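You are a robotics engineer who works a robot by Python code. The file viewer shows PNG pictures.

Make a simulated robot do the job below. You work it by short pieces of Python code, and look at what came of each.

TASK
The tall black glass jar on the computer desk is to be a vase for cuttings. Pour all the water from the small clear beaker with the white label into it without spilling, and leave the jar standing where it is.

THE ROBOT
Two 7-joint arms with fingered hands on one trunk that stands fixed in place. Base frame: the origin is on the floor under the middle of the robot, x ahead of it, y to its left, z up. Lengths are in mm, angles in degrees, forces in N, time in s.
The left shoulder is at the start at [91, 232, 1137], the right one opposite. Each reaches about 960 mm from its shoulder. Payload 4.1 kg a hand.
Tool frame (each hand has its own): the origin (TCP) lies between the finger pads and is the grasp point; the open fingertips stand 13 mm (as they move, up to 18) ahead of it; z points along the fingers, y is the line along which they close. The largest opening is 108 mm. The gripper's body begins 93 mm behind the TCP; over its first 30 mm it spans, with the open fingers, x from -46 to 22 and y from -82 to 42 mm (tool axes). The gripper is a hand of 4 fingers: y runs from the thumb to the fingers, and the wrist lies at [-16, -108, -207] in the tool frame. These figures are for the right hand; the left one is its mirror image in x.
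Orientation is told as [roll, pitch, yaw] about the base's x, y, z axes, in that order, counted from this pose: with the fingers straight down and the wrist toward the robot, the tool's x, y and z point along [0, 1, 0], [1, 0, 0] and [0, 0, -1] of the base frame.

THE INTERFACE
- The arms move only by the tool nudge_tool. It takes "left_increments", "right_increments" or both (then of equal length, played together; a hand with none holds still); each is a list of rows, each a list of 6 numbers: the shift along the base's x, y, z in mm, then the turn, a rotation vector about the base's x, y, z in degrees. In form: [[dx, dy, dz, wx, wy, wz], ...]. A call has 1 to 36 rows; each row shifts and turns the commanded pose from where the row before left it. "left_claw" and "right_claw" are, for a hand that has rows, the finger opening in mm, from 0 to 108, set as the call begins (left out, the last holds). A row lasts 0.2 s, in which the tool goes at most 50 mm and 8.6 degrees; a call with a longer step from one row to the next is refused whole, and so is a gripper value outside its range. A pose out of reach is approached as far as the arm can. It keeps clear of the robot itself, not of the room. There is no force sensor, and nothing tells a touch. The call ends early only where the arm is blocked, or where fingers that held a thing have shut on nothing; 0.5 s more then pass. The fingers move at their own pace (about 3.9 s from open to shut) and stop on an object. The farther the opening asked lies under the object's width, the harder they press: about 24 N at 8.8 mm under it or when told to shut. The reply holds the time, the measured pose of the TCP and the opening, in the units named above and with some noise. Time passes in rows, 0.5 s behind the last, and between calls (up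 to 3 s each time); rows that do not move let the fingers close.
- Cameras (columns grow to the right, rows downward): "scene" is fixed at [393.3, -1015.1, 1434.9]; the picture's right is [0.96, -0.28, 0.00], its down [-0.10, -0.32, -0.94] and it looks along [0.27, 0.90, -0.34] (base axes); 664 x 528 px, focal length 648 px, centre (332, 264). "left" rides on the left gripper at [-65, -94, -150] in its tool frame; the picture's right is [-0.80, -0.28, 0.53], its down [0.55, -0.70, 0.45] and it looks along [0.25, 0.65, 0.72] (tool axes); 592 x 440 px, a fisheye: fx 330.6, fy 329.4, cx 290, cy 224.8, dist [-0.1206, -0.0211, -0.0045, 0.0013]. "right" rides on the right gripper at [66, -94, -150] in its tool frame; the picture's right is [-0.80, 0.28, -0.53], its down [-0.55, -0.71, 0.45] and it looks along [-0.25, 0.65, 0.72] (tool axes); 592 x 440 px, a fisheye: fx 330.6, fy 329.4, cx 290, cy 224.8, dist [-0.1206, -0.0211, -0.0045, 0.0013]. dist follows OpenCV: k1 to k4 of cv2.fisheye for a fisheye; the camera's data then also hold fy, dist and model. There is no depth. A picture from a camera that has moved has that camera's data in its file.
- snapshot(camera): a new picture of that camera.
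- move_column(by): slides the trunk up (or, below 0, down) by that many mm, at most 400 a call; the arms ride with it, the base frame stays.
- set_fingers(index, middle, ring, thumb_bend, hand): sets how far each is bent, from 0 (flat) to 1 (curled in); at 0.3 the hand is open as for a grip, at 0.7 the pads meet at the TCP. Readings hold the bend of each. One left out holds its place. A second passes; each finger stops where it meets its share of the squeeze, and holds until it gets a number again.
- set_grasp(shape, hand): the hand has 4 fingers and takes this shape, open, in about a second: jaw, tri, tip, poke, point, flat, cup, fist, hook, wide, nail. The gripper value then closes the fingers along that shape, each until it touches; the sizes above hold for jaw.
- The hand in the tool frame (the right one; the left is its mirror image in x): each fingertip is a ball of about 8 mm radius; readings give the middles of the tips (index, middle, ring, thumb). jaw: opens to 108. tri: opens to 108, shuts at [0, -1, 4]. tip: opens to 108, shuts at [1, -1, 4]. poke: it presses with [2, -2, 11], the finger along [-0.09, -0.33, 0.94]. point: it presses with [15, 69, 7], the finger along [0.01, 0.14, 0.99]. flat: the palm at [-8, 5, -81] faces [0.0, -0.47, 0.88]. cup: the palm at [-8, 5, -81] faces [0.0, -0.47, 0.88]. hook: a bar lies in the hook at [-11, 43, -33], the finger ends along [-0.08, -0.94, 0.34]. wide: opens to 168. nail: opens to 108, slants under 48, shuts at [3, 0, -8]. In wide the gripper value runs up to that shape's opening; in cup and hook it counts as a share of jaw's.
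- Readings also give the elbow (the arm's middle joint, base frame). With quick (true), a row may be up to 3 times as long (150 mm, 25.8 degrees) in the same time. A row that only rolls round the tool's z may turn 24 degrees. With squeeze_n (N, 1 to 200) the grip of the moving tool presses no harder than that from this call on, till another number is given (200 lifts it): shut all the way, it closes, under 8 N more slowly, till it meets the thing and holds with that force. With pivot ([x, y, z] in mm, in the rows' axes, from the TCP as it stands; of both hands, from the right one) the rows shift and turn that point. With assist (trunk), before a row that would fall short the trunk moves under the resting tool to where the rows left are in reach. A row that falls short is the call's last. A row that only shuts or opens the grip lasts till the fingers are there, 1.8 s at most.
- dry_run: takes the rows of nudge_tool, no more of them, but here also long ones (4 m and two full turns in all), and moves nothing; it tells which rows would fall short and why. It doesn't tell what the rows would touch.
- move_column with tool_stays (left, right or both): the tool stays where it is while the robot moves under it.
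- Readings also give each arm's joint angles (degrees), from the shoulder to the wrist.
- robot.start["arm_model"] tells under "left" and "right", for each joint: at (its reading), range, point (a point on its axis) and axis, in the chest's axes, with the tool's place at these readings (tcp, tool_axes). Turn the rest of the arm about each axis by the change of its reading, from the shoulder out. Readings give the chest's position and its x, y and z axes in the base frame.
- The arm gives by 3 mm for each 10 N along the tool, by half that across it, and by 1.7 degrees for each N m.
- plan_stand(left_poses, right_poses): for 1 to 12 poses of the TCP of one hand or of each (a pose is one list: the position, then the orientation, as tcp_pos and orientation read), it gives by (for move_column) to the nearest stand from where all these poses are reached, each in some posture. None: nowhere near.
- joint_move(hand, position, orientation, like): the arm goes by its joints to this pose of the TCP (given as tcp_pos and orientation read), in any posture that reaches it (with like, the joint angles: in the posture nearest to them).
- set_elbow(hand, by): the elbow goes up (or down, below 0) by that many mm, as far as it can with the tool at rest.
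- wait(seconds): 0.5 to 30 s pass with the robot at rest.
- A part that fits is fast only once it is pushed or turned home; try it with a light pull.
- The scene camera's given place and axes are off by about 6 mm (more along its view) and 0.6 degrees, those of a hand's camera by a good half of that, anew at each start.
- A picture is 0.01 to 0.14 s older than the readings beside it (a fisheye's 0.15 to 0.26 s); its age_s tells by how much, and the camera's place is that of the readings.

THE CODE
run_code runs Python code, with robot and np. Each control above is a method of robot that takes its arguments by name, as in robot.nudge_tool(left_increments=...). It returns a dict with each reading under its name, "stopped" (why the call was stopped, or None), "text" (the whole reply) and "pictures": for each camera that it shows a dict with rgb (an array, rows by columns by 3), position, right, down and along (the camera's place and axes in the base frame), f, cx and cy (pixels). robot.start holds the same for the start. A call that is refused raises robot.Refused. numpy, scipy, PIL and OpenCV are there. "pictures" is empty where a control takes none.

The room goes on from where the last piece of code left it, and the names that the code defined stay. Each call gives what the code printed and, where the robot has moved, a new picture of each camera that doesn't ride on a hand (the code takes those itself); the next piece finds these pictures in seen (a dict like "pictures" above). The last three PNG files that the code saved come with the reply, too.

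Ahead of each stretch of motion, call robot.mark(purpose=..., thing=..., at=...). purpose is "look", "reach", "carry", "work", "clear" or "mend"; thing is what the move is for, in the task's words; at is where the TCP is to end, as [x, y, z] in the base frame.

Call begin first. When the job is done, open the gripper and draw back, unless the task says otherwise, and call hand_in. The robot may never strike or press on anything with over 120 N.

Request:
begin()

```text
The code runs in /workdir/runs/start0.
t: 0.0
left_tcp_pos: [669.9, 81.7, 1244.3]
left_orientation: [0.0, 0.2, 0.1]
left_width: 107.6
left_shape: jaw
left_bend: [0.3, 0.3, 0.3, 0.3]
left_fingertips: [[-8.5, 61.3, 3.7], [10.7, 61.3, 3.7], [27.4, 62.7, 0.2], [7.6, -61.7, 1.7]]
left_joint angles: [99.5, 44.0, -48.3, 95.4, 72.6, -106.2, 66.4]
left_elbow: [434.6, 354.6, 1259.2]
right_tcp_pos: [320.5, -262.4, 1318.4]
right_orientation: [0.2, -0.1, 0.0]
right_width: 107.8
right_shape: jaw
right_bend: [0.3, 0.3, 0.3, 0.3]
right_fingertips: [[9.0, 60.7, 4.3], [-9.6, 61.6, 4.2], [-27.4, 61.7, -0.1], [-6.8, -60.7, 2.5]]
right_joint angles: [28.9, 133.4, 23.6, 108.0, -49.3, 87.1, -142.8]
right_elbow: [19.4, -514.1, 1378.8]
trunk travel left (down, up): [-619.0, 321.0]
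chest position: [2.4, -1.3, 1112.6]
chest axes: [[1.0, 0.0002, -0.003], [-0.0002, 1.0, 0.0009], [0.003, -0.0009, 1.0]]
at 0 s; pictures: scene
```

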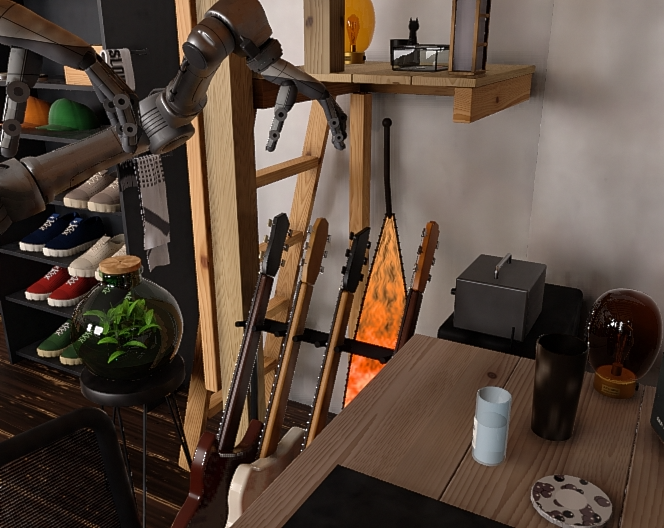

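```python
from PIL import Image
import cv2, json
print(robot.start.keys())
for k,v in robot.start.items():
    if k not in('pictures','text'): print(k,v)
P={}
for c in ['scene','left','right']:
    r=robot.snapshot(camera=c)
    p=r['pictures'][c];P[c]=p
    print(c,{k:v for k,v in p.items() if k!='rgb'})
im=Image.fromarray(P['scene']['rgb'])
im.crop((400,260,664,528)).resize((1056,1072),Image.BICUBIC).save('a.png')
Image.fromarray(P['left']['rgb']).resize((1184,880),Image.BICUBIC).save('l.png')
Image.fromarray(P['right']['rgb']).resize((1184,880),Image.BICUBIC).save('r.png')
```

```text
dict_keys(['stopped', 'text', 't', 'left_tcp_pos', 'left_orientation', 'left_width', 'left_shape', 'left_bend', 'left_fingertips', 'left_joint angles', 'left_elbow', 'right_tcp_pos', 'right_orientation', 'right_width', 'right_shape', 'right_bend', 'right_fingertips', 'right_joint angles', 'right_elbow', 'trunk travel left (down, up)', 'chest position', 'chest axes', 'pictures', 'arm_model'])
stopped None
t 0.0
left_tcp_pos [669.9, 81.7, 1244.3]
left_orientation [0.0, 0.2, 0.1]
left_width 107.6
left_shape jaw
left_bend [0.3, 0.3, 0.3, 0.3]
left_fingertips [[-8.5, 61.3, 3.7], [10.7, 61.3, 3.7], [27.4, 62.7, 0.2], [7.6, -61.7, 1.7]]
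left_joint angles [99.5, 44.0, -48.3, 95.4, 72.6, -106.2, 66.4]
left_elbow [434.6, 354.6, 1259.2]
right_tcp_pos [320.5, -262.4, 1318.4]
right_orientation [0.2, -0.1, 0.0]
right_width 107.8
right_shape jaw
right_bend [0.3, 0.3, 0.3, 0.3]
right_fingertips [[9.0, 60.7, 4.3], [-9.6, 61.6, 4.2], [-27.4, 61.7, -0.1], [-6.8, -60.7, 2.5]]
right_joint angles [28.9, 133.4, 23.6, 108.0, -49.3, 87.1, -142.8]
right_elbow [19.4, -514.1, 1378.8]
trunk travel left (down, up) [-619.0, 321.0]
chest position [2.4, -1.3, 1112.6]
chest axes [[1.0, 0.0002, -0.003], [-0.0002, 1.0, 0.0009], [0.003, -0.0009, 1.0]]
arm_model {'left': {'at': [99.5, 44.0, -48.3, 95.39, 72.57, -106.23, 66.39], 'range': [[-66.0, 170.0], [-23.0, 147.0], [-147.0, 147.0], [2.0, 144.0], [-164.0, 164.0], [-115.0, 115.0], [-172.0, 172.0]], 'point': [[66.7, 166.7, 0.3], [88.0, 232.8, 24.6], [189.1, 277.3, 56.3], [431.7, 354.5, 145.6], [474.5, 271.3, 203.9], [552.9, 100.1, 342.5], [586.2, 100.1, 298.8]], 'axis': [[0.0009, -0.9556, -0.2946], [-0.1679, -0.2906, 0.942], [-0.8795, -0.3876, -0.2763], [0.4216, -0.365, -0.8301], [-0.1373, 0.8791, -0.4564], [-0.7289, -0.4017, -0.5545], [-0.6056, 0.0005, 0.7958]], 'slides': [False, False, False, False, False, False, False], 'tcp': [662.1, 83.8, 136.1], 'tool_axes': [[-0.0007, 1.0, -0.0011], [1.0, 0.0007, 0.0048], [0.0048, -0.0011, -1.0]]}, 'right': {'at': [28.89, 133.39, 23.57, 108.02, -49.27, 87.13, -142.79], 'range': [[-66.0, 170.0], [-23.0, 147.0], [-147.0, 147.0], [2.0, 144.0], [-164.0, 164.0], [-115.0, 115.0], [-172.0, 172.0]], 'point': [[66.7, -164.6, 0.7], [77.2, -237.4, 3.3], [52.4, -322.7, 76.2], [14.5, -509.3, 267.5], [84.2, -464.0, 339.9], [201.8, -276.6, 415.5], [235.1, -276.6, 371.8]], 'axis': [[-0.0009, -0.9551, 0.2964], [-0.8741, -0.1432, -0.4641], [-0.2152, -0.7424, 0.6345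], [-0.7486, 0.5427, 0.381], [0.663, 0.6033, 0.4432], [-0.4804, 0.7969, -0.3663], [0.6067, 0.0004, -0.7949]], 'slides': [False, False, False, False, False, False, False], 'tcp': [311.3, -260.3, 209.2], 'tool_axes': [[0.0005, 1.0, 0.0008], [1.0, -0.0005, 0.0061], [0.0061, 0.0008, -1.0]]}}
scene {'position': array([  393.3, -1015.1,  1434.9]), 'right': array([ 0.9592, -0.2826,  0.    ]), 'down': array([-0.0952, -0.3231, -0.9416]), 'along': array([ 0.2661,  0.9032, -0.3368]), 'f': 648.3, 'cx': 332.0, 'cy': 264.0, 'age_s': 0.037}
left {'position': array([ 574. ,   14.8, 1394.7]), 'right': array([-0.2838, -0.7969, -0.5334]), 'down': array([-0.7075,  0.5494, -0.4445]), 'along': array([ 0.6472,  0.2512, -0.7198]), 'f': 330.6, 'cx': 290.0, 'cy': 224.8, 'fy': 329.4, 'dist': array([-0.1206, -0.0211, -0.0045,  0.0013]), 'model': 'fisheye', 'age_s': 0.224}
right {'position': array([ 225.7, -197.7, 1468.2]), 'right': array([ 0.2824, -0.7993,  0.5304]), 'down': array([-0.7066, -0.5473, -0.4486]), 'along': array([ 0.6488, -0.2481, -0.7194]), 'f': 330.6, 'cx': 290.0, 'cy': 224.8, 'fy': 329.4, 'dist': array([-0.1206, -0.0211, -0.0045,  0.0013]), 'model': 'fisheye', 'age_s': 0.203}
at 0 s; pictures: a.png, l.png, r.png
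```

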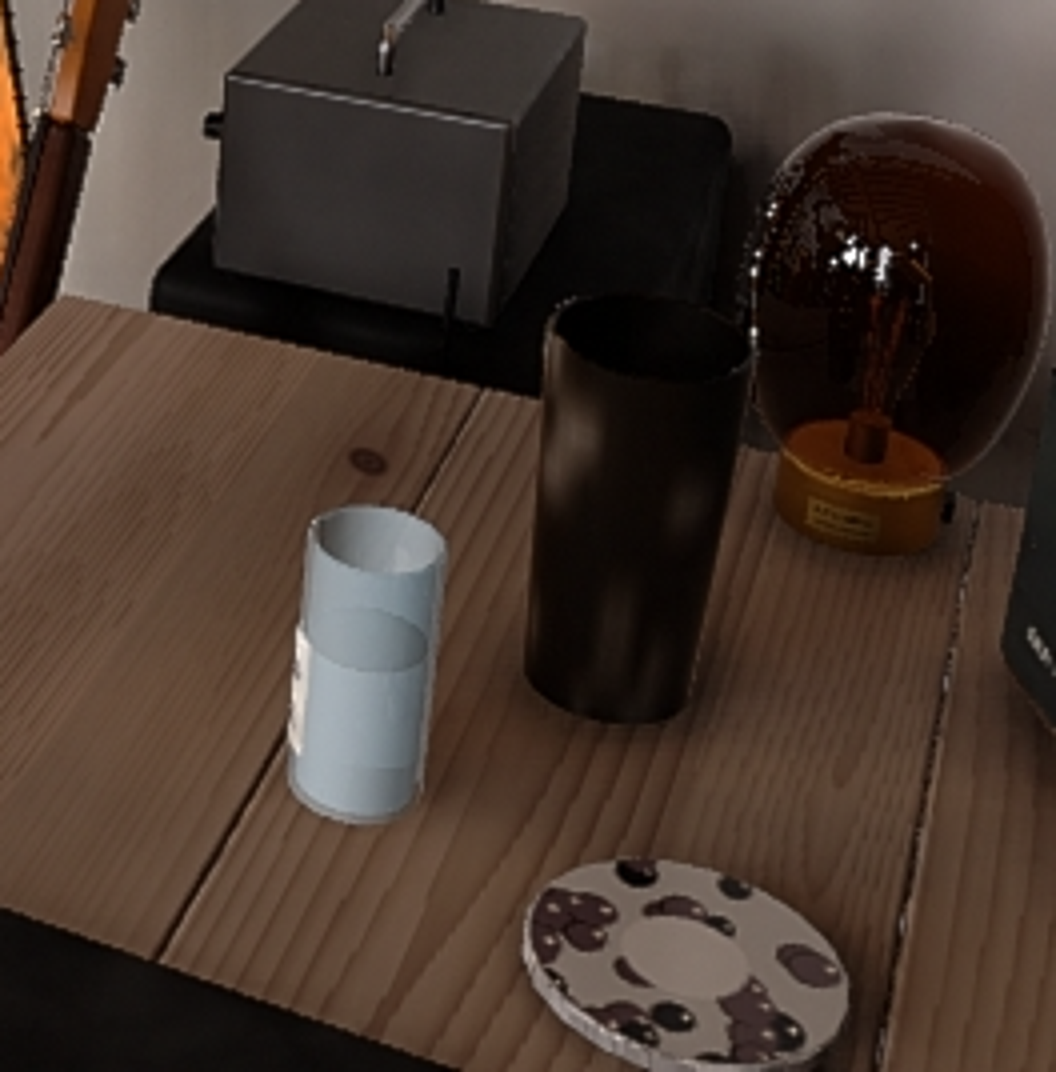

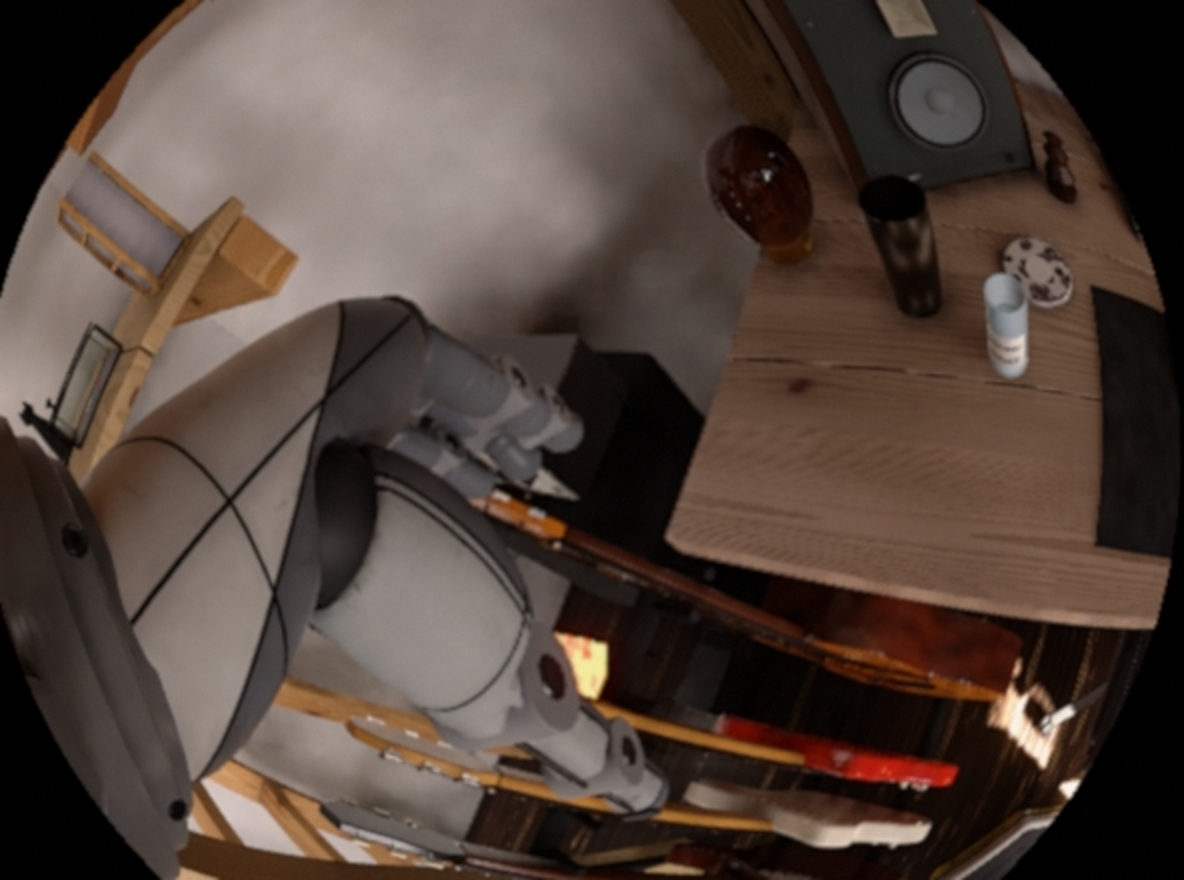

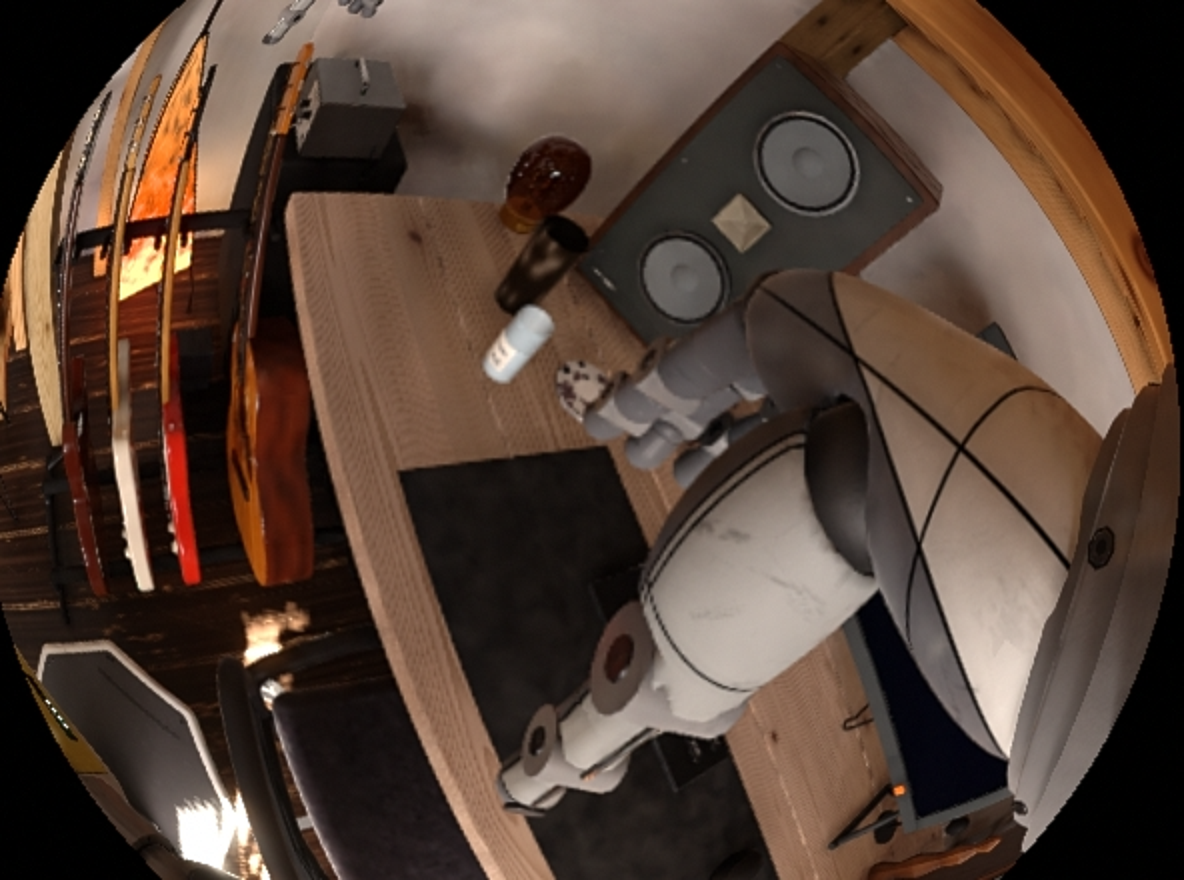

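```python
from scipy.spatial.transform import Rotation as Rot
from scipy.optimize import least_squares
from PIL import ImageDraw
def axes(p): return np.array([p['right'],p['down'],p['along']],float)
def ray(p,u,v):
    if p.get('model')=='fisheye':
        K=np.array([[p['f'],0,p['cx']],[0,p['fy'],p['cy']],[0,0,1.]])
        x=(u-p['cx'])/p['f'];y=(v-p['cy'])/p['fy'];td=np.hypot(x,y);k=p['dist'];th=td
        for i in range(30):
            f=th*(1+k[0]*th**2+k[1]*th**4+k[2]*th**6+k[3]*th**8)-td
            df=1+3*k[0]*th**2+5*k[1]*th**4+7*k[2]*th**6+9*k[3]*th**8
            th-=f/df
        d=np.array([np.sin(th)*x/td,np.sin(th)*y/td,np.cos(th)])
    else: d=np.array([(u-p['cx'])/p['f'],(v-p['cy'])/p['f'],1.])
    d=axes(p).T@d
    return np.array(p['position'],float),d/np.linalg.norm(d)
def proj(p,X):
    X=np.atleast_2d(np.array(X,float));c=(X-p['position'])@axes(p).T
    if p.get('model')=='fisheye':
        r=np.hypot(c[:,0],c[:,1]);th=np.arctan2(r,c[:,2]);k=p['dist']
        td=th*(1+k[0]*th**2+k[1]*th**4+k[2]*th**6+k[3]*th**8)
        return np.c_[p['cx']+p['f']*td*c[:,0]/r,p['cy']+p['fy']*td*c[:,1]/r]
    return np.c_[p['cx']+p['f']*c[:,0]/c[:,2],p['cy']+p['f']*c[:,1]/c[:,2]]
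def tri(obs):
    A=np.zeros((3,3));b=np.zeros(3);rs=[]
    for p,u,v in obs:
        o,d=ray(p,u,v);M=np.eye(3)-np.outer(d,d);A+=M;b+=M@o;rs.append((o,M))
    X=np.linalg.solve(A,b)
    return X.round(1),[round(float(np.linalg.norm(M@(X-o))),1) for o,M in rs]
def onz(p,u,v,z):
    o,d=ray(p,u,v);return o+d*(z-o[2])/d[2]
def crop(p,box,s,name,gam=1.0,pts=None,grid=10):
    a=p['rgb'] if isinstance(p,dict) else p
    a=(255*(np.asarray(a)/255.)**gam).astype(np.uint8)
    im=Image.fromarray(a).crop(box).resize(((box[2]-box[0])*s,(box[3]-box[1])*s),Image.BICUBIC)
    d=ImageDraw.Draw(im)
    if grid:
        for x in range(-(-box[0]//grid)*grid,box[2],grid):
            X=(x-box[0]+.5)*s;d.line([X,0,X,8],fill='yellow');d.text((X+2,8),str(x),fill='yellow')
        for y in range(-(-box[1]//grid)*grid,box[3],grid):
            Y=(y-box[1]+.5)*s;d.line([0,Y,8,Y],fill='yellow');d.text((10,Y-5),str(y),fill='yellow')
    if pts is not None:
        for u,v in pts:
            X=(u-box[0]+.5)*s;Y=(v-box[1]+.5)*s;d.ellipse([X-1.2,Y-1.2,X+1.2,Y+1.2],fill='lime')
    im.save(name)
def avgsnap(c,n=6):
    ps=[robot.snapshot(camera=c)['pictures'][c] for i in range(n)]
    p=dict(ps[-1]);p['rgb']=np.mean([q['rgb'] for q in ps],0).round().astype(np.uint8)
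    for k in['position','right','down','along']:p[k]=np.mean([q[k] for q in ps],0)
    return p
P={c:avgsnap(c) for c in P}
P0=dict(P)
crop(P['scene'],(455,320,605,480),7,'a.png',0.6)
crop(P['left'],(410,75,550,205),8,'l.png',0.6)
crop(P['right'],(220,90,330,210),9,'r.png',0.6)
print(robot.snapshot(camera='scene')['text'])
```

```text
taken
at 0 s; pictures: a.png, l.png, r.png
```

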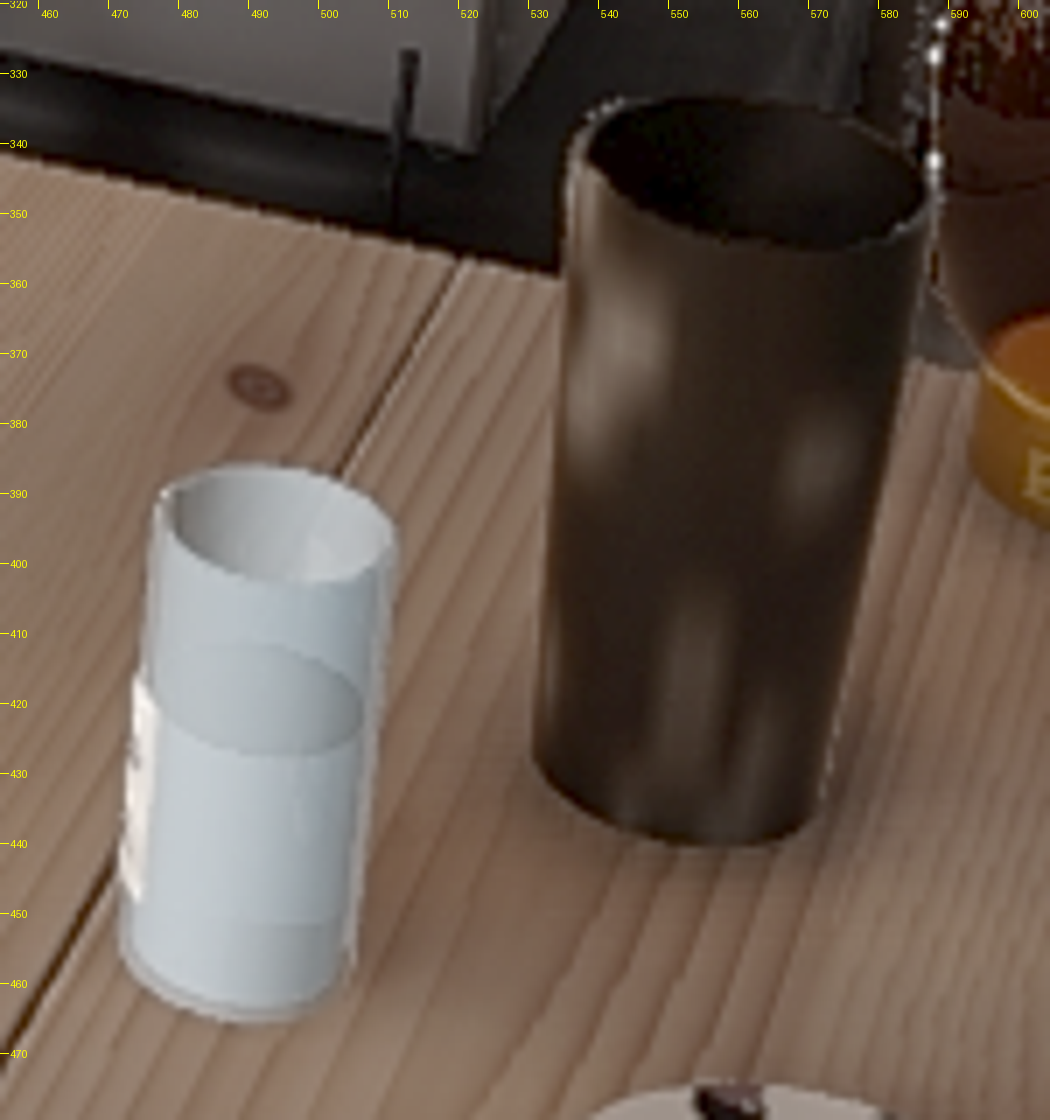

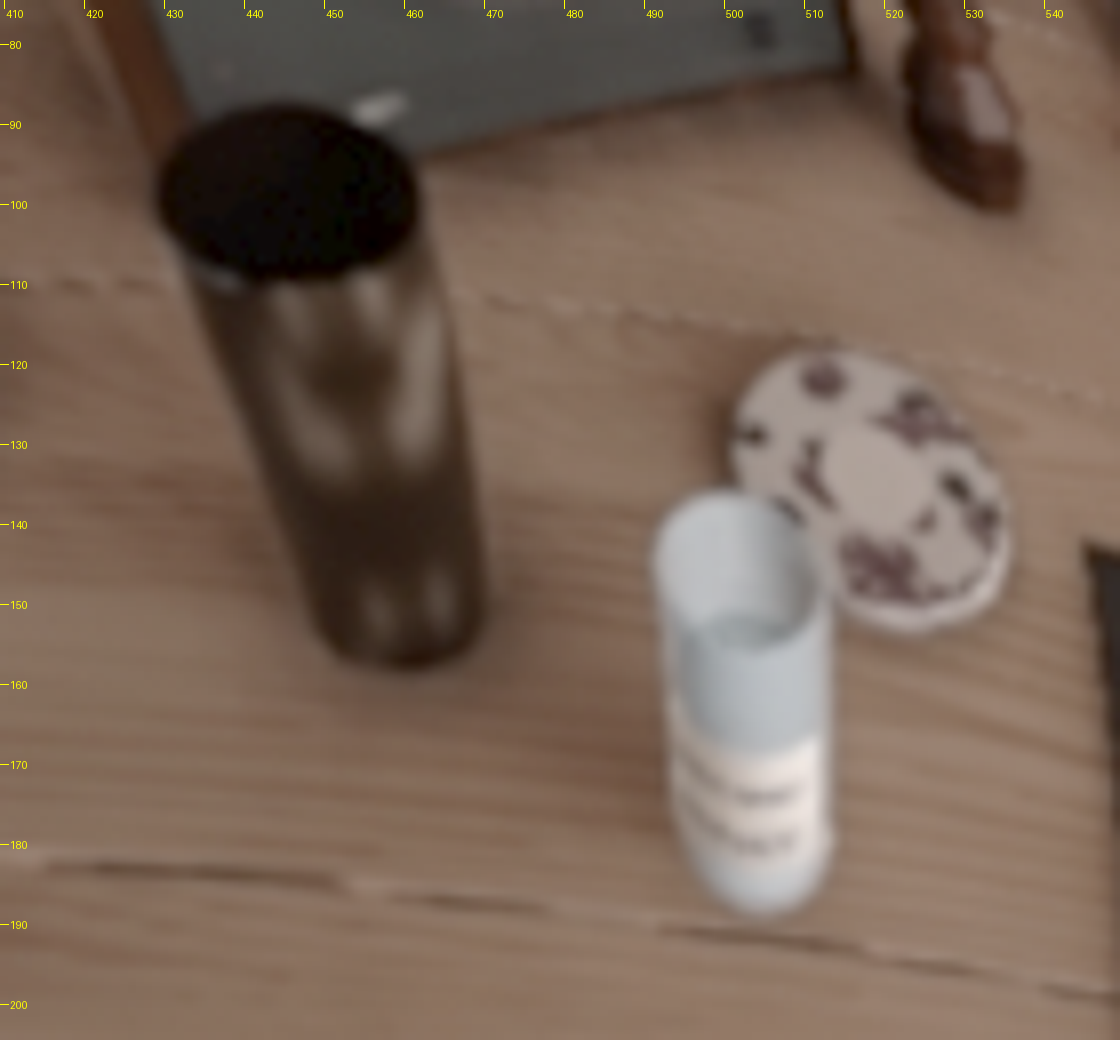

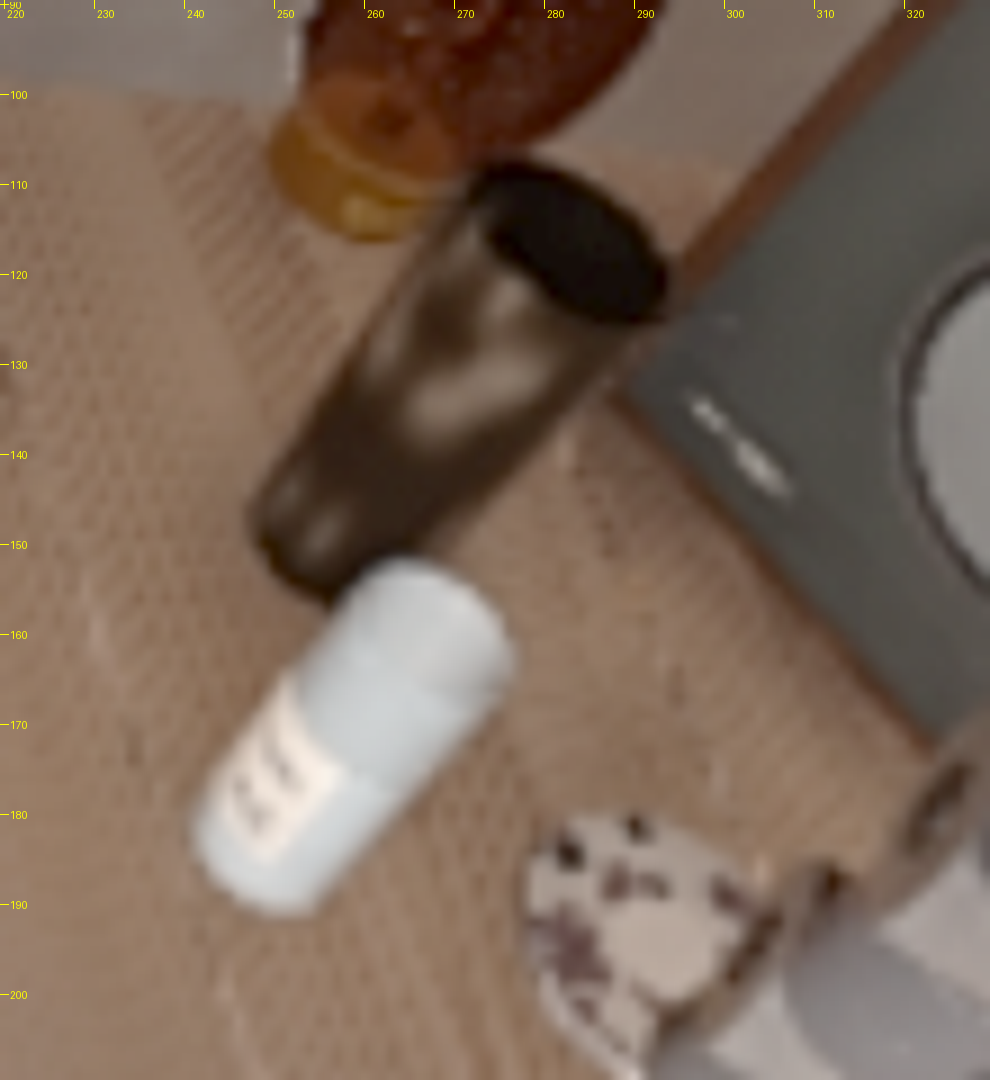

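```python
S,L,R_=P['scene'],P['left'],P['right']
feat={'btop':[(S,494,394.3),(L,501.6,145.7),(R_,267.8,159)],
'jtop':[(S,562.4,344.2),(L,445.4,98.3),(R_,282.6,116.4)],
'knot':[(S,491.5,375),(L,399.3,192.7),(R_,207.2,118.2)],
'coaster':[(S,571,499.5),(L,518.3,133.3),(R_,293,194.8)],
'corner':[(S,415,334),(L,333,270),(R_,144,97)],
'mat':[(S,338,464.5),(L,547.5,272),(R_,200,235.5)],
'bbot':[(S,488.2,456),(L,504.2,180.5),(R_,249.3,184)],
'jbot':[(S,551.2,430),(L,459,149.5),(R_,257,149.5)],
'mat2':[(L,545.2,142.5),(R_,304,223.5)],
'spk':[(L,457,88),(R_,301.5,139.3)],
'lamp':[(S,625,335),(L,380,92),(R_,274,89)],
'woofer':[(L,469,50),(R_,342,138)],
}
for k,o in feat.items(): print(k,*tri(o))
```

```text
btop [ 867.5 -264.4  918.4] [2.7, 1.8, 1.5]
jtop [1003.  -231.6  966.3] [3.4, 0.9, 2.7]
knot [996.9 -44.1 809.6] [4.6, 1.6, 4.4]
coaster [ 923.5 -396.1  815.8] [2.7, 0.7, 3.2]
corner [927.6 169.  806.1] [6.6, 0.8, 5.9]
mat [ 632.8 -224.6  812.1] [3.9, 3.4, 4.1]
bbot [ 864.6 -266.3  807.3] [5.5, 4.8, 4.0]
jbot [1003.2 -231.3  807.1] [3.6, 4.6, 3.1]
mat2 [ 859.7 -464.3  801.6] [2.1, 2.1]
spk [1096.3 -332.4  876.1] [3.0, 3.0]
lamp [1190.6 -156.4  919.5] [5.4, 1.2, 4.6]
woofer [1096.8 -421.1  968.4] [1.9, 1.9]
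at 0 s; pictures: none, as the robot has not moved
```

```python
crop(P['scene'],(0,340,260,528),4,'a.png',0.45,grid=20)
crop(P['right'],(0,260,300,440),4,'r.png',0.5,grid=20)
crop(P['left'],(400,260,592,440),5,'l.png',0.5,grid=20)
```

```text
at 0 s; pictures: a.png, r.png, l.png
```

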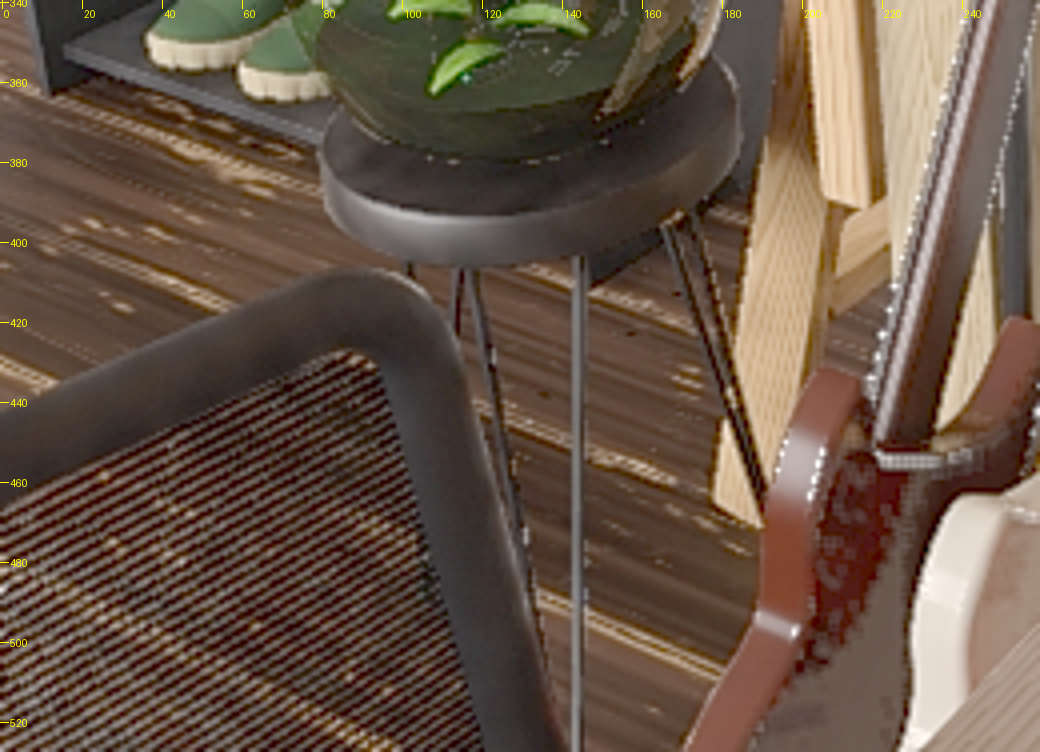

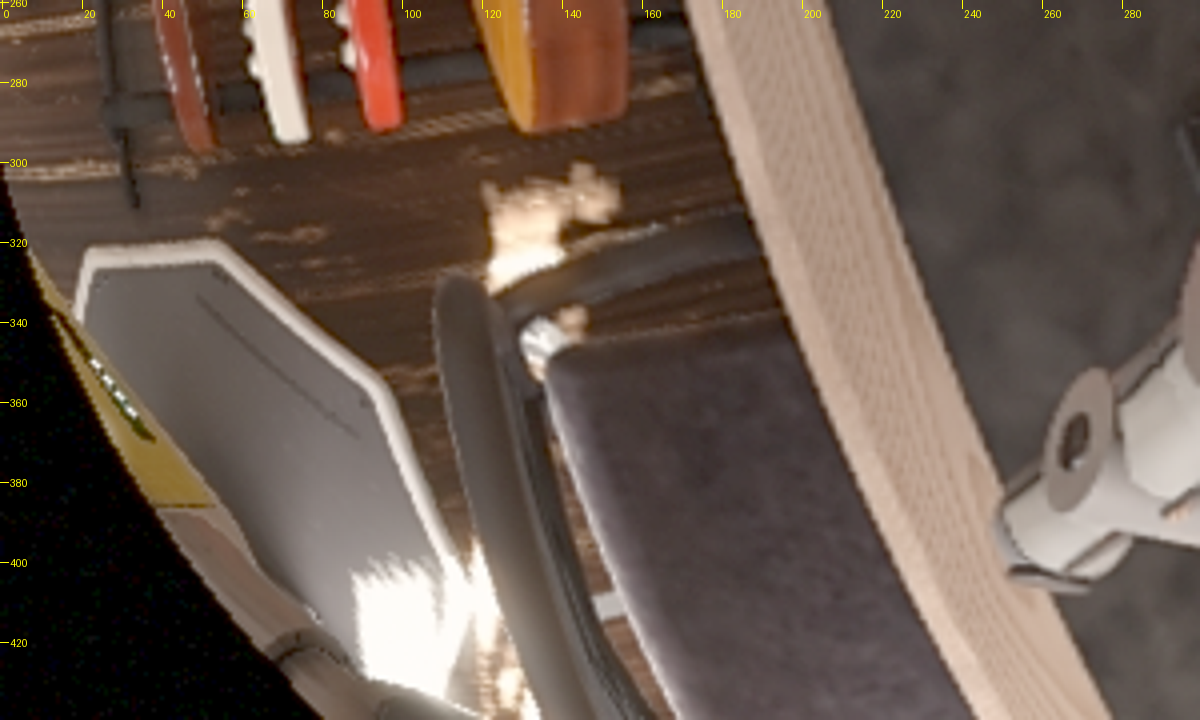

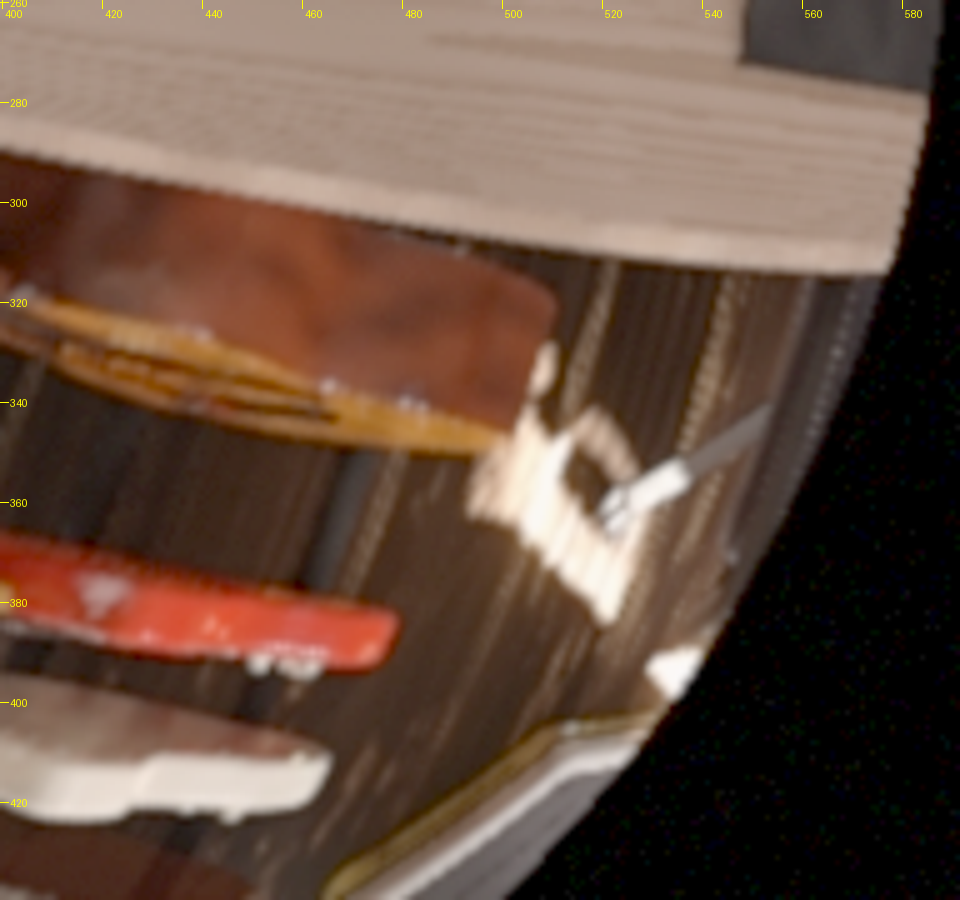

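```python
print('chair',tri([(S,97,413),(R_,114,334)]))
zc=tri([(S,97,413),(R_,114,334)])[0][2]
print(onz(S,0,442,zc+5),onz(R_,138,430,zc))
print('guitar head',tri([(S,432,223),(R_,154,23),(L,240,249)]))
# bundle adjust with priors
cams=[S,L,R_]
def adj(p,x):
    q=dict(p);Rm=Rot.from_rotvec(np.radians(x[3:])).as_matrix()
    q['position']=p['position']+x[:3]
    for k in['right','down','along']:q[k]=Rm@p[k]
    return q
keys=['btop','jtop','knot','coaster','mat','spk','woofer','mat2']
def ci(p): return [i for i,c in enumerate(cams) if c is p][0]
def res(x):
    cs=[adj(c,x[6*i:6*i+6]) for i,c in enumerate(cams)];r=[]
    for j,k in enumerate(keys):
        X=x[18+3*j:21+3*j]
        for p,u,v in feat[k]: r+=list((proj(cs[ci(p)],X)[0]-[u,v])/0.6)
    r+=list(x[:18]/np.array([4]*3+[.4]*3+([2.2]*3+[.25]*3)*2))
    return r
x0=np.r_[np.zeros(18),np.concatenate([tri(feat[k])[0] for k in keys])]
s=least_squares(res,x0);print(s.cost,s.x[:18].round(2).reshape(3,6))
for j,k in enumerate(keys):print(k,s.x[18+3*j:21+3*j].round(1))
camx=s.x[:18].reshape(3,6)
Sa=adj(S,camx[0])
def circ(c,r,n=40):
    a=np.linspace(0,2*np.pi,n,endpoint=False);return np.array(c)+r*np.c_[np.cos(a),np.sin(a),0*a]
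Bt=s.x[18:21];Jt=s.x[21:24]
pts=np.vstack([circ(Bt,25),circ([*Bt[:2],807],25),circ(Jt,38),circ([*Jt[:2],807],32),circ([*Bt[:2],874],23)])
crop(S,(455,320,605,480),7,'a.png',0.6,proj(Sa,pts))
# arm model
AM=robot.start['arm_model']['right']
R0=np.array([[0,1,0],[1,0,0],[0,0,-1.]]).T
def ori2R(o): return Rot.from_euler('xyz',o,degrees=True).as_matrix()@R0
def R2ori(Rm): return Rot.from_matrix(Rm@R0.T).as_euler('xyz',degrees=True)
def fk(q,st=robot.start,allp=False):
    Rm=np.eye(3);t=np.zeros(3);ps=[]
    for i in range(7):
        a=np.array(AM['axis'][i]);a/=np.linalg.norm(a);p=np.array(AM['point'][i])
        ps.append(Rm@p+t)
        Ri=Rot.from_rotvec(a*np.radians(q[i]-AM['at'][i])).as_matrix()
        t=t+Rm@(p-Ri@p);Rm=Rm@Ri
    C=np.array(st['chest axes']).T;c=np.array(st['chest position'])
    pos=C@(Rm@np.array(AM['tcp'])+t)+c;RR=C@Rm@np.array(AM['tool_axes']).T
    if allp: return pos,RR,[C@p+c for p in ps]
    return pos,RR
print(fk(AM['at'],allp=True))
```

```text
chair (array([ 298.2, -173. ,  934.3]), [1.6, 1.6])
[ 184.13686476 -216.57681025  939.3       ] [ 150.76231038 -271.26705774  934.3       ]
guitar head (array([ 977.3,  266.3, 1020.3]), [28.5, 17.2, 34.7])
7.899328200052903 [[-0.48 -0.18  0.74 -0.14  0.02  0.28]
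 [ 0.46 -0.93 -0.29 -0.12  0.11  0.1 ]
 [-0.31  0.98  0.07  0.24 -0.13 -0.09]]
btop [ 865.2 -263.3  919.4]
jtop [ 999.8 -230.4  968. ]
knot [993.2 -43.8 812.1]
coaster [ 921.7 -394.6  817. ]
mat [ 631.4 -224.   812.5]
spk [1091.3 -329.4  882. ]
woofer [1091.1 -417.8  972.6]
mat2 [ 855.4 -459.7  808.5]
(array([ 314.37966, -261.72602, 1320.63183]), array([[ 3.02400000e-04,  1.00001840e+00,  3.09984000e-03],
       [ 9.99999380e-01, -3.05490000e-04,  1.70122000e-03],
       [ 1.69850000e-03,  3.09955000e-03, -1.00001758e+00]]), [array([  69.13502, -165.88729, 1112.95176]), array([  79.65738, -238.68753, 1115.45474]), array([  55.09314, -324.0581 , 1188.35237]), array([  17.80436, -510.83785, 1379.59813]), array([  87.7125 , -465.58907, 1451.8298 ]), array([ 205.50182, -278.23359, 1527.24566]), array([ 238.67072, -278.1876 , 1483.44576])])
at 0 s; pictures: a.png
```

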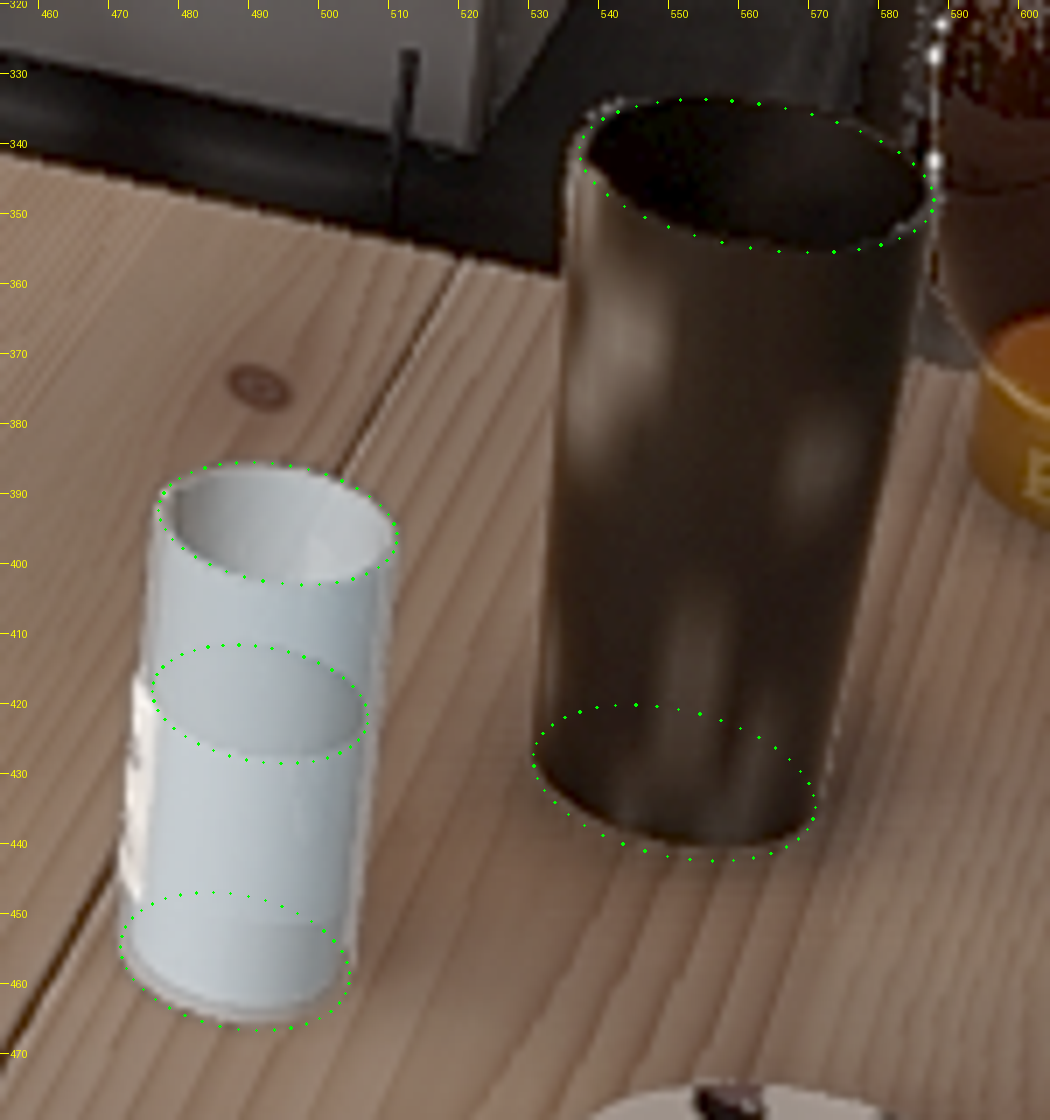

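```python
def Rg(psi,p):
    psi,p=np.radians([psi,p]);z=np.array([np.cos(p)*np.cos(psi),np.cos(p)*np.sin(psi),-np.sin(p)]);y=np.array([np.sin(psi),-np.cos(psi),0])
    return np.c_[np.cross(y,z),y,z]
def rows_of(poses):
    out=[]
    for (p0,r0),(p1,r1) in zip(poses[:-1],poses[1:]):
        out.append([float(v) for v in np.r_[p1-p0,np.degrees(Rot.from_matrix(r1@r0.T).as_rotvec())].round(3)])
    return out
def rv(ax,deg): return Rot.from_rotvec(np.array(ax,float)/np.linalg.norm(ax)*np.radians(deg)).as_matrix()
def az(a): return np.array([np.cos(np.radians(a)),np.sin(np.radians(a)),0])
Z=np.array([0,0,1.])
st=robot.start
cur=(np.array(st['right_tcp_pos']),ori2R(st['right_orientation']))
def testplan(psi,pit,beta,dyaw=0):
    G=np.array([Bt[0],Bt[1],873.]);RG=Rg(psi,pit)
    d0=az(psi+beta);lip=RG.T@(Bt+25*d0-G)
    d=az(psi+beta+dyaw);ax=np.cross(Z,d)
    ps=[cur,(G-100*az(psi)+[0,0,40],RG),(G,RG),(G+[0,0,100],RG)]
    for th,h in [(40,35),(60,22),(90,14),(120,14)]:
        Rm=rv(ax,th)@rv(Z,dyaw)@RG
        ps.append((Jt-14*d+h*Z-Rm@lip,Rm))
    return ps
for psi,beta in [(25,53),(15,53),(37,53),(25,35)]:
    ps=testplan(psi,14,beta)
    r=robot.dry_run(right_increments=rows_of(ps))
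    print(psi,beta,r['text']);
    for p,Rm in ps: print('  ',p.round(),R2ori(Rm).round(),'wrist',(p+Rm@[-16,-108,-207]).round())
print(r)
```

```text
25 53 right hand would fall short: row 1, 2, 3, 4, 5, 6, 7 (row 1: joint 1, 5 at its end (1 is at the shoulder); short by 118.0 mm and 19.0 degrees; another posture of the arm reaches the last pose; with assist the robot looks for a place from which the rows are in reach)
right fingertips at the last pose, as now bent (base frame): [[1035.0, -250.0, 1063.0], [1029.0, -263.0, 1075.0], [1020.0, -274.0, 1088.0], [946.0, -293.0, 989.0]]
   [ 320. -262. 1318.] [ 0. -0.  0.] wrist [ 212. -279. 1525.]
   [ 775. -306.  913.] [ 76.   0. -65.] wrist [ 543. -294.  948.]
   [ 865. -263.  873.] [ 76.   0. -65.] wrist [ 634. -252.  908.]
   [ 865. -263.  973.] [ 76.   0. -65.] wrist [ 634. -252. 1008.]
   [ 987. -292.  984.] [ 49. -31. -57.] wrist [ 762. -250. 1034.]
   [ 986. -296.  988.] [ 30. -44. -46.] wrist [ 765. -237. 1038.]
   [ 987. -289. 1007.] [-14. -53. -12.] wrist [ 771. -208. 1044.]
   [ 991. -271. 1027.] [-58. -44.  22.] wrist [ 778. -176. 1042.]
15 53 right hand would fall short: row 1, 2, 3, 4, 5, 6, 7 (row 1: joint 1, 2 at its end (1 is at the shoulder); short by 130.0 mm and 22.0 degrees; another posture of the arm reaches the last pose; with assist the robot looks for a place from which the rows are in reach)
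right fingertips at the last pose, as now bent (base frame): [[1031.0, -257.0, 1063.0], [1023.0, -269.0, 1075.0], [1012.0, -277.0, 1088.0], [936.0, -283.0, 989.0]]
   [ 320. -262. 1318.] [ 0. -0.  0.] wrist [ 212. -279. 1525.]
   [ 769. -289.  913.] [ 76.   0. -75.] wrist [ 543. -238.  948.]
   [ 865. -263.  873.] [ 76.   0. -75.] wrist [ 640. -212.  908.]
   [ 865. -263.  973.] [ 76.   0. -75.] wrist [ 640. -212. 1008.]
   [ 976. -289.  984.] [ 49. -31. -67.] wrist [ 762. -209. 1034.]
   [ 975. -292.  988.] [ 30. -44. -56.] wrist [ 767. -196. 1038.]
   [ 977. -286. 1007.] [-14. -53. -22.] wrist [ 778. -169. 1044.]
   [ 984. -269. 1027.] [-58. -44.  12.] wrist [ 791. -139. 1042.]
37 53 right hand would fall short: row 1, 2, 3, 4, 5, 6, 7 (row 1: joint 1, 5 at its end (1 is at the shoulder); short by 141.0 mm and 21.0 degrees; another posture of the arm reaches the last pose; with assist the robot looks for a place from which the rows are in reach)
right fingertips at the last pose, as now bent (base frame): [[1039.0, -242.0, 1063.0], [1036.0, -256.0, 1075.0], [1029.0, -268.0, 1088.0], [961.0, -302.0, 989.0]]
   [ 320. -262. 1318.] [ 0. -0.  0.] wrist [ 212. -279. 1525.]
   [ 785. -323.  913.] [ 76.   0. -53.] wrist [ 557. -360.  948.]
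   [ 865. -263.  873.] [ 76.   0. -53.] wrist [ 637. -300.  908.]
   [ 865. -263.  973.] [ 76.   0. -53.] wrist [ 637. -300. 1008.]
   [1000. -293.  984.] [ 49. -31. -45.] wrist [ 771. -299. 1034.]
   [1000. -297.  988.] [ 30. -44. -34.] wrist [ 771. -286. 1038.]
   [1000. -291. 1007.] [-14. -53.  -0.] wrist [ 771. -256. 1044.]
   [1000. -272. 1027.] [-58. -44.  34.] wrist [ 771. -224. 1042.]
25 35 right hand would fall short: row 1, 2, 3, 4, 5, 6, 7 (row 1: joint 1, 5 at its end (1 is at the shoulder); short by 118.0 mm and 19.0 degrees; no clear posture reaches the last pose from here; with assist the robot looks for a place from which the rows are in reach)
right fingertips at the last pose, as now bent (base frame): [[1033.0, -274.0, 1050.0], [1025.0, -285.0, 1063.0], [1015.0, -292.0, 1077.0], [921.0, -261.0, 1001.0]]
   [ 320. -262. 1318.] [ 0. -0.  0.] wrist [ 212. -279. 1525.]
   [ 775. -306.  913.] [ 76.   0. -65.] wrist [ 543. -294.  948.]
   [ 865. -263.  873.] [ 76.   0. -65.] wrist [ 634. -252.  908.]
   [ 865. -263.  973.] [ 76.   0. -65.] wrist [ 634. -252. 1008.]
   [ 968. -285.  984.] [ 41. -22. -58.] wrist [ 761. -233. 1078.]
   [ 967. -288.  988.] [ 21. -30. -49.] wrist [ 777. -205. 1097.]
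   [ 970. -283. 1007.] [-14. -35. -30.] wrist [ 809. -150. 1113.]
   [ 979. -266. 1027.] [-49. -30. -11.] wrist [ 842.  -92. 1101.]
{'stopped': None, 'text': 'right hand would fall short: row 1, 2, 3, 4, 5, 6, 7 (row 1: joint 1, 5 at its end (1 is at the shoulder); short by 118.0 mm and 19.0 degrees; no clear posture reaches the last pose from here; with assist the robot looks for a place from which the rows are in reach)\nright fingertips at the last pose, as now bent (base frame): [[1033.0, -274.0, 1050.0], [1025.0, -285.0, 1063.0], [1015.0, -292.0, 1077.0], [921.0, -261.0, 1001.0]]', 'right hand would fall short': 'row 1, 2, 3, 4, 5, 6, 7 (row 1: joint 1, 5 at its end (1 is at the shoulder); short by 118.0 mm and 19.0 degrees; no clear posture reaches the last pose from here; with assist the robot looks for a place from which the rows are in reach)', 'right fingertips at the last pose, as now bent (base frame)': [[1033.0, -274.0, 1050.0], [1025.0, -285.0, 1063.0], [1015.0, -292.0, 1077.0], [921.0, -261.0, 1001.0]], 'pictures': {}}
at 0 s; pictures: scene
```

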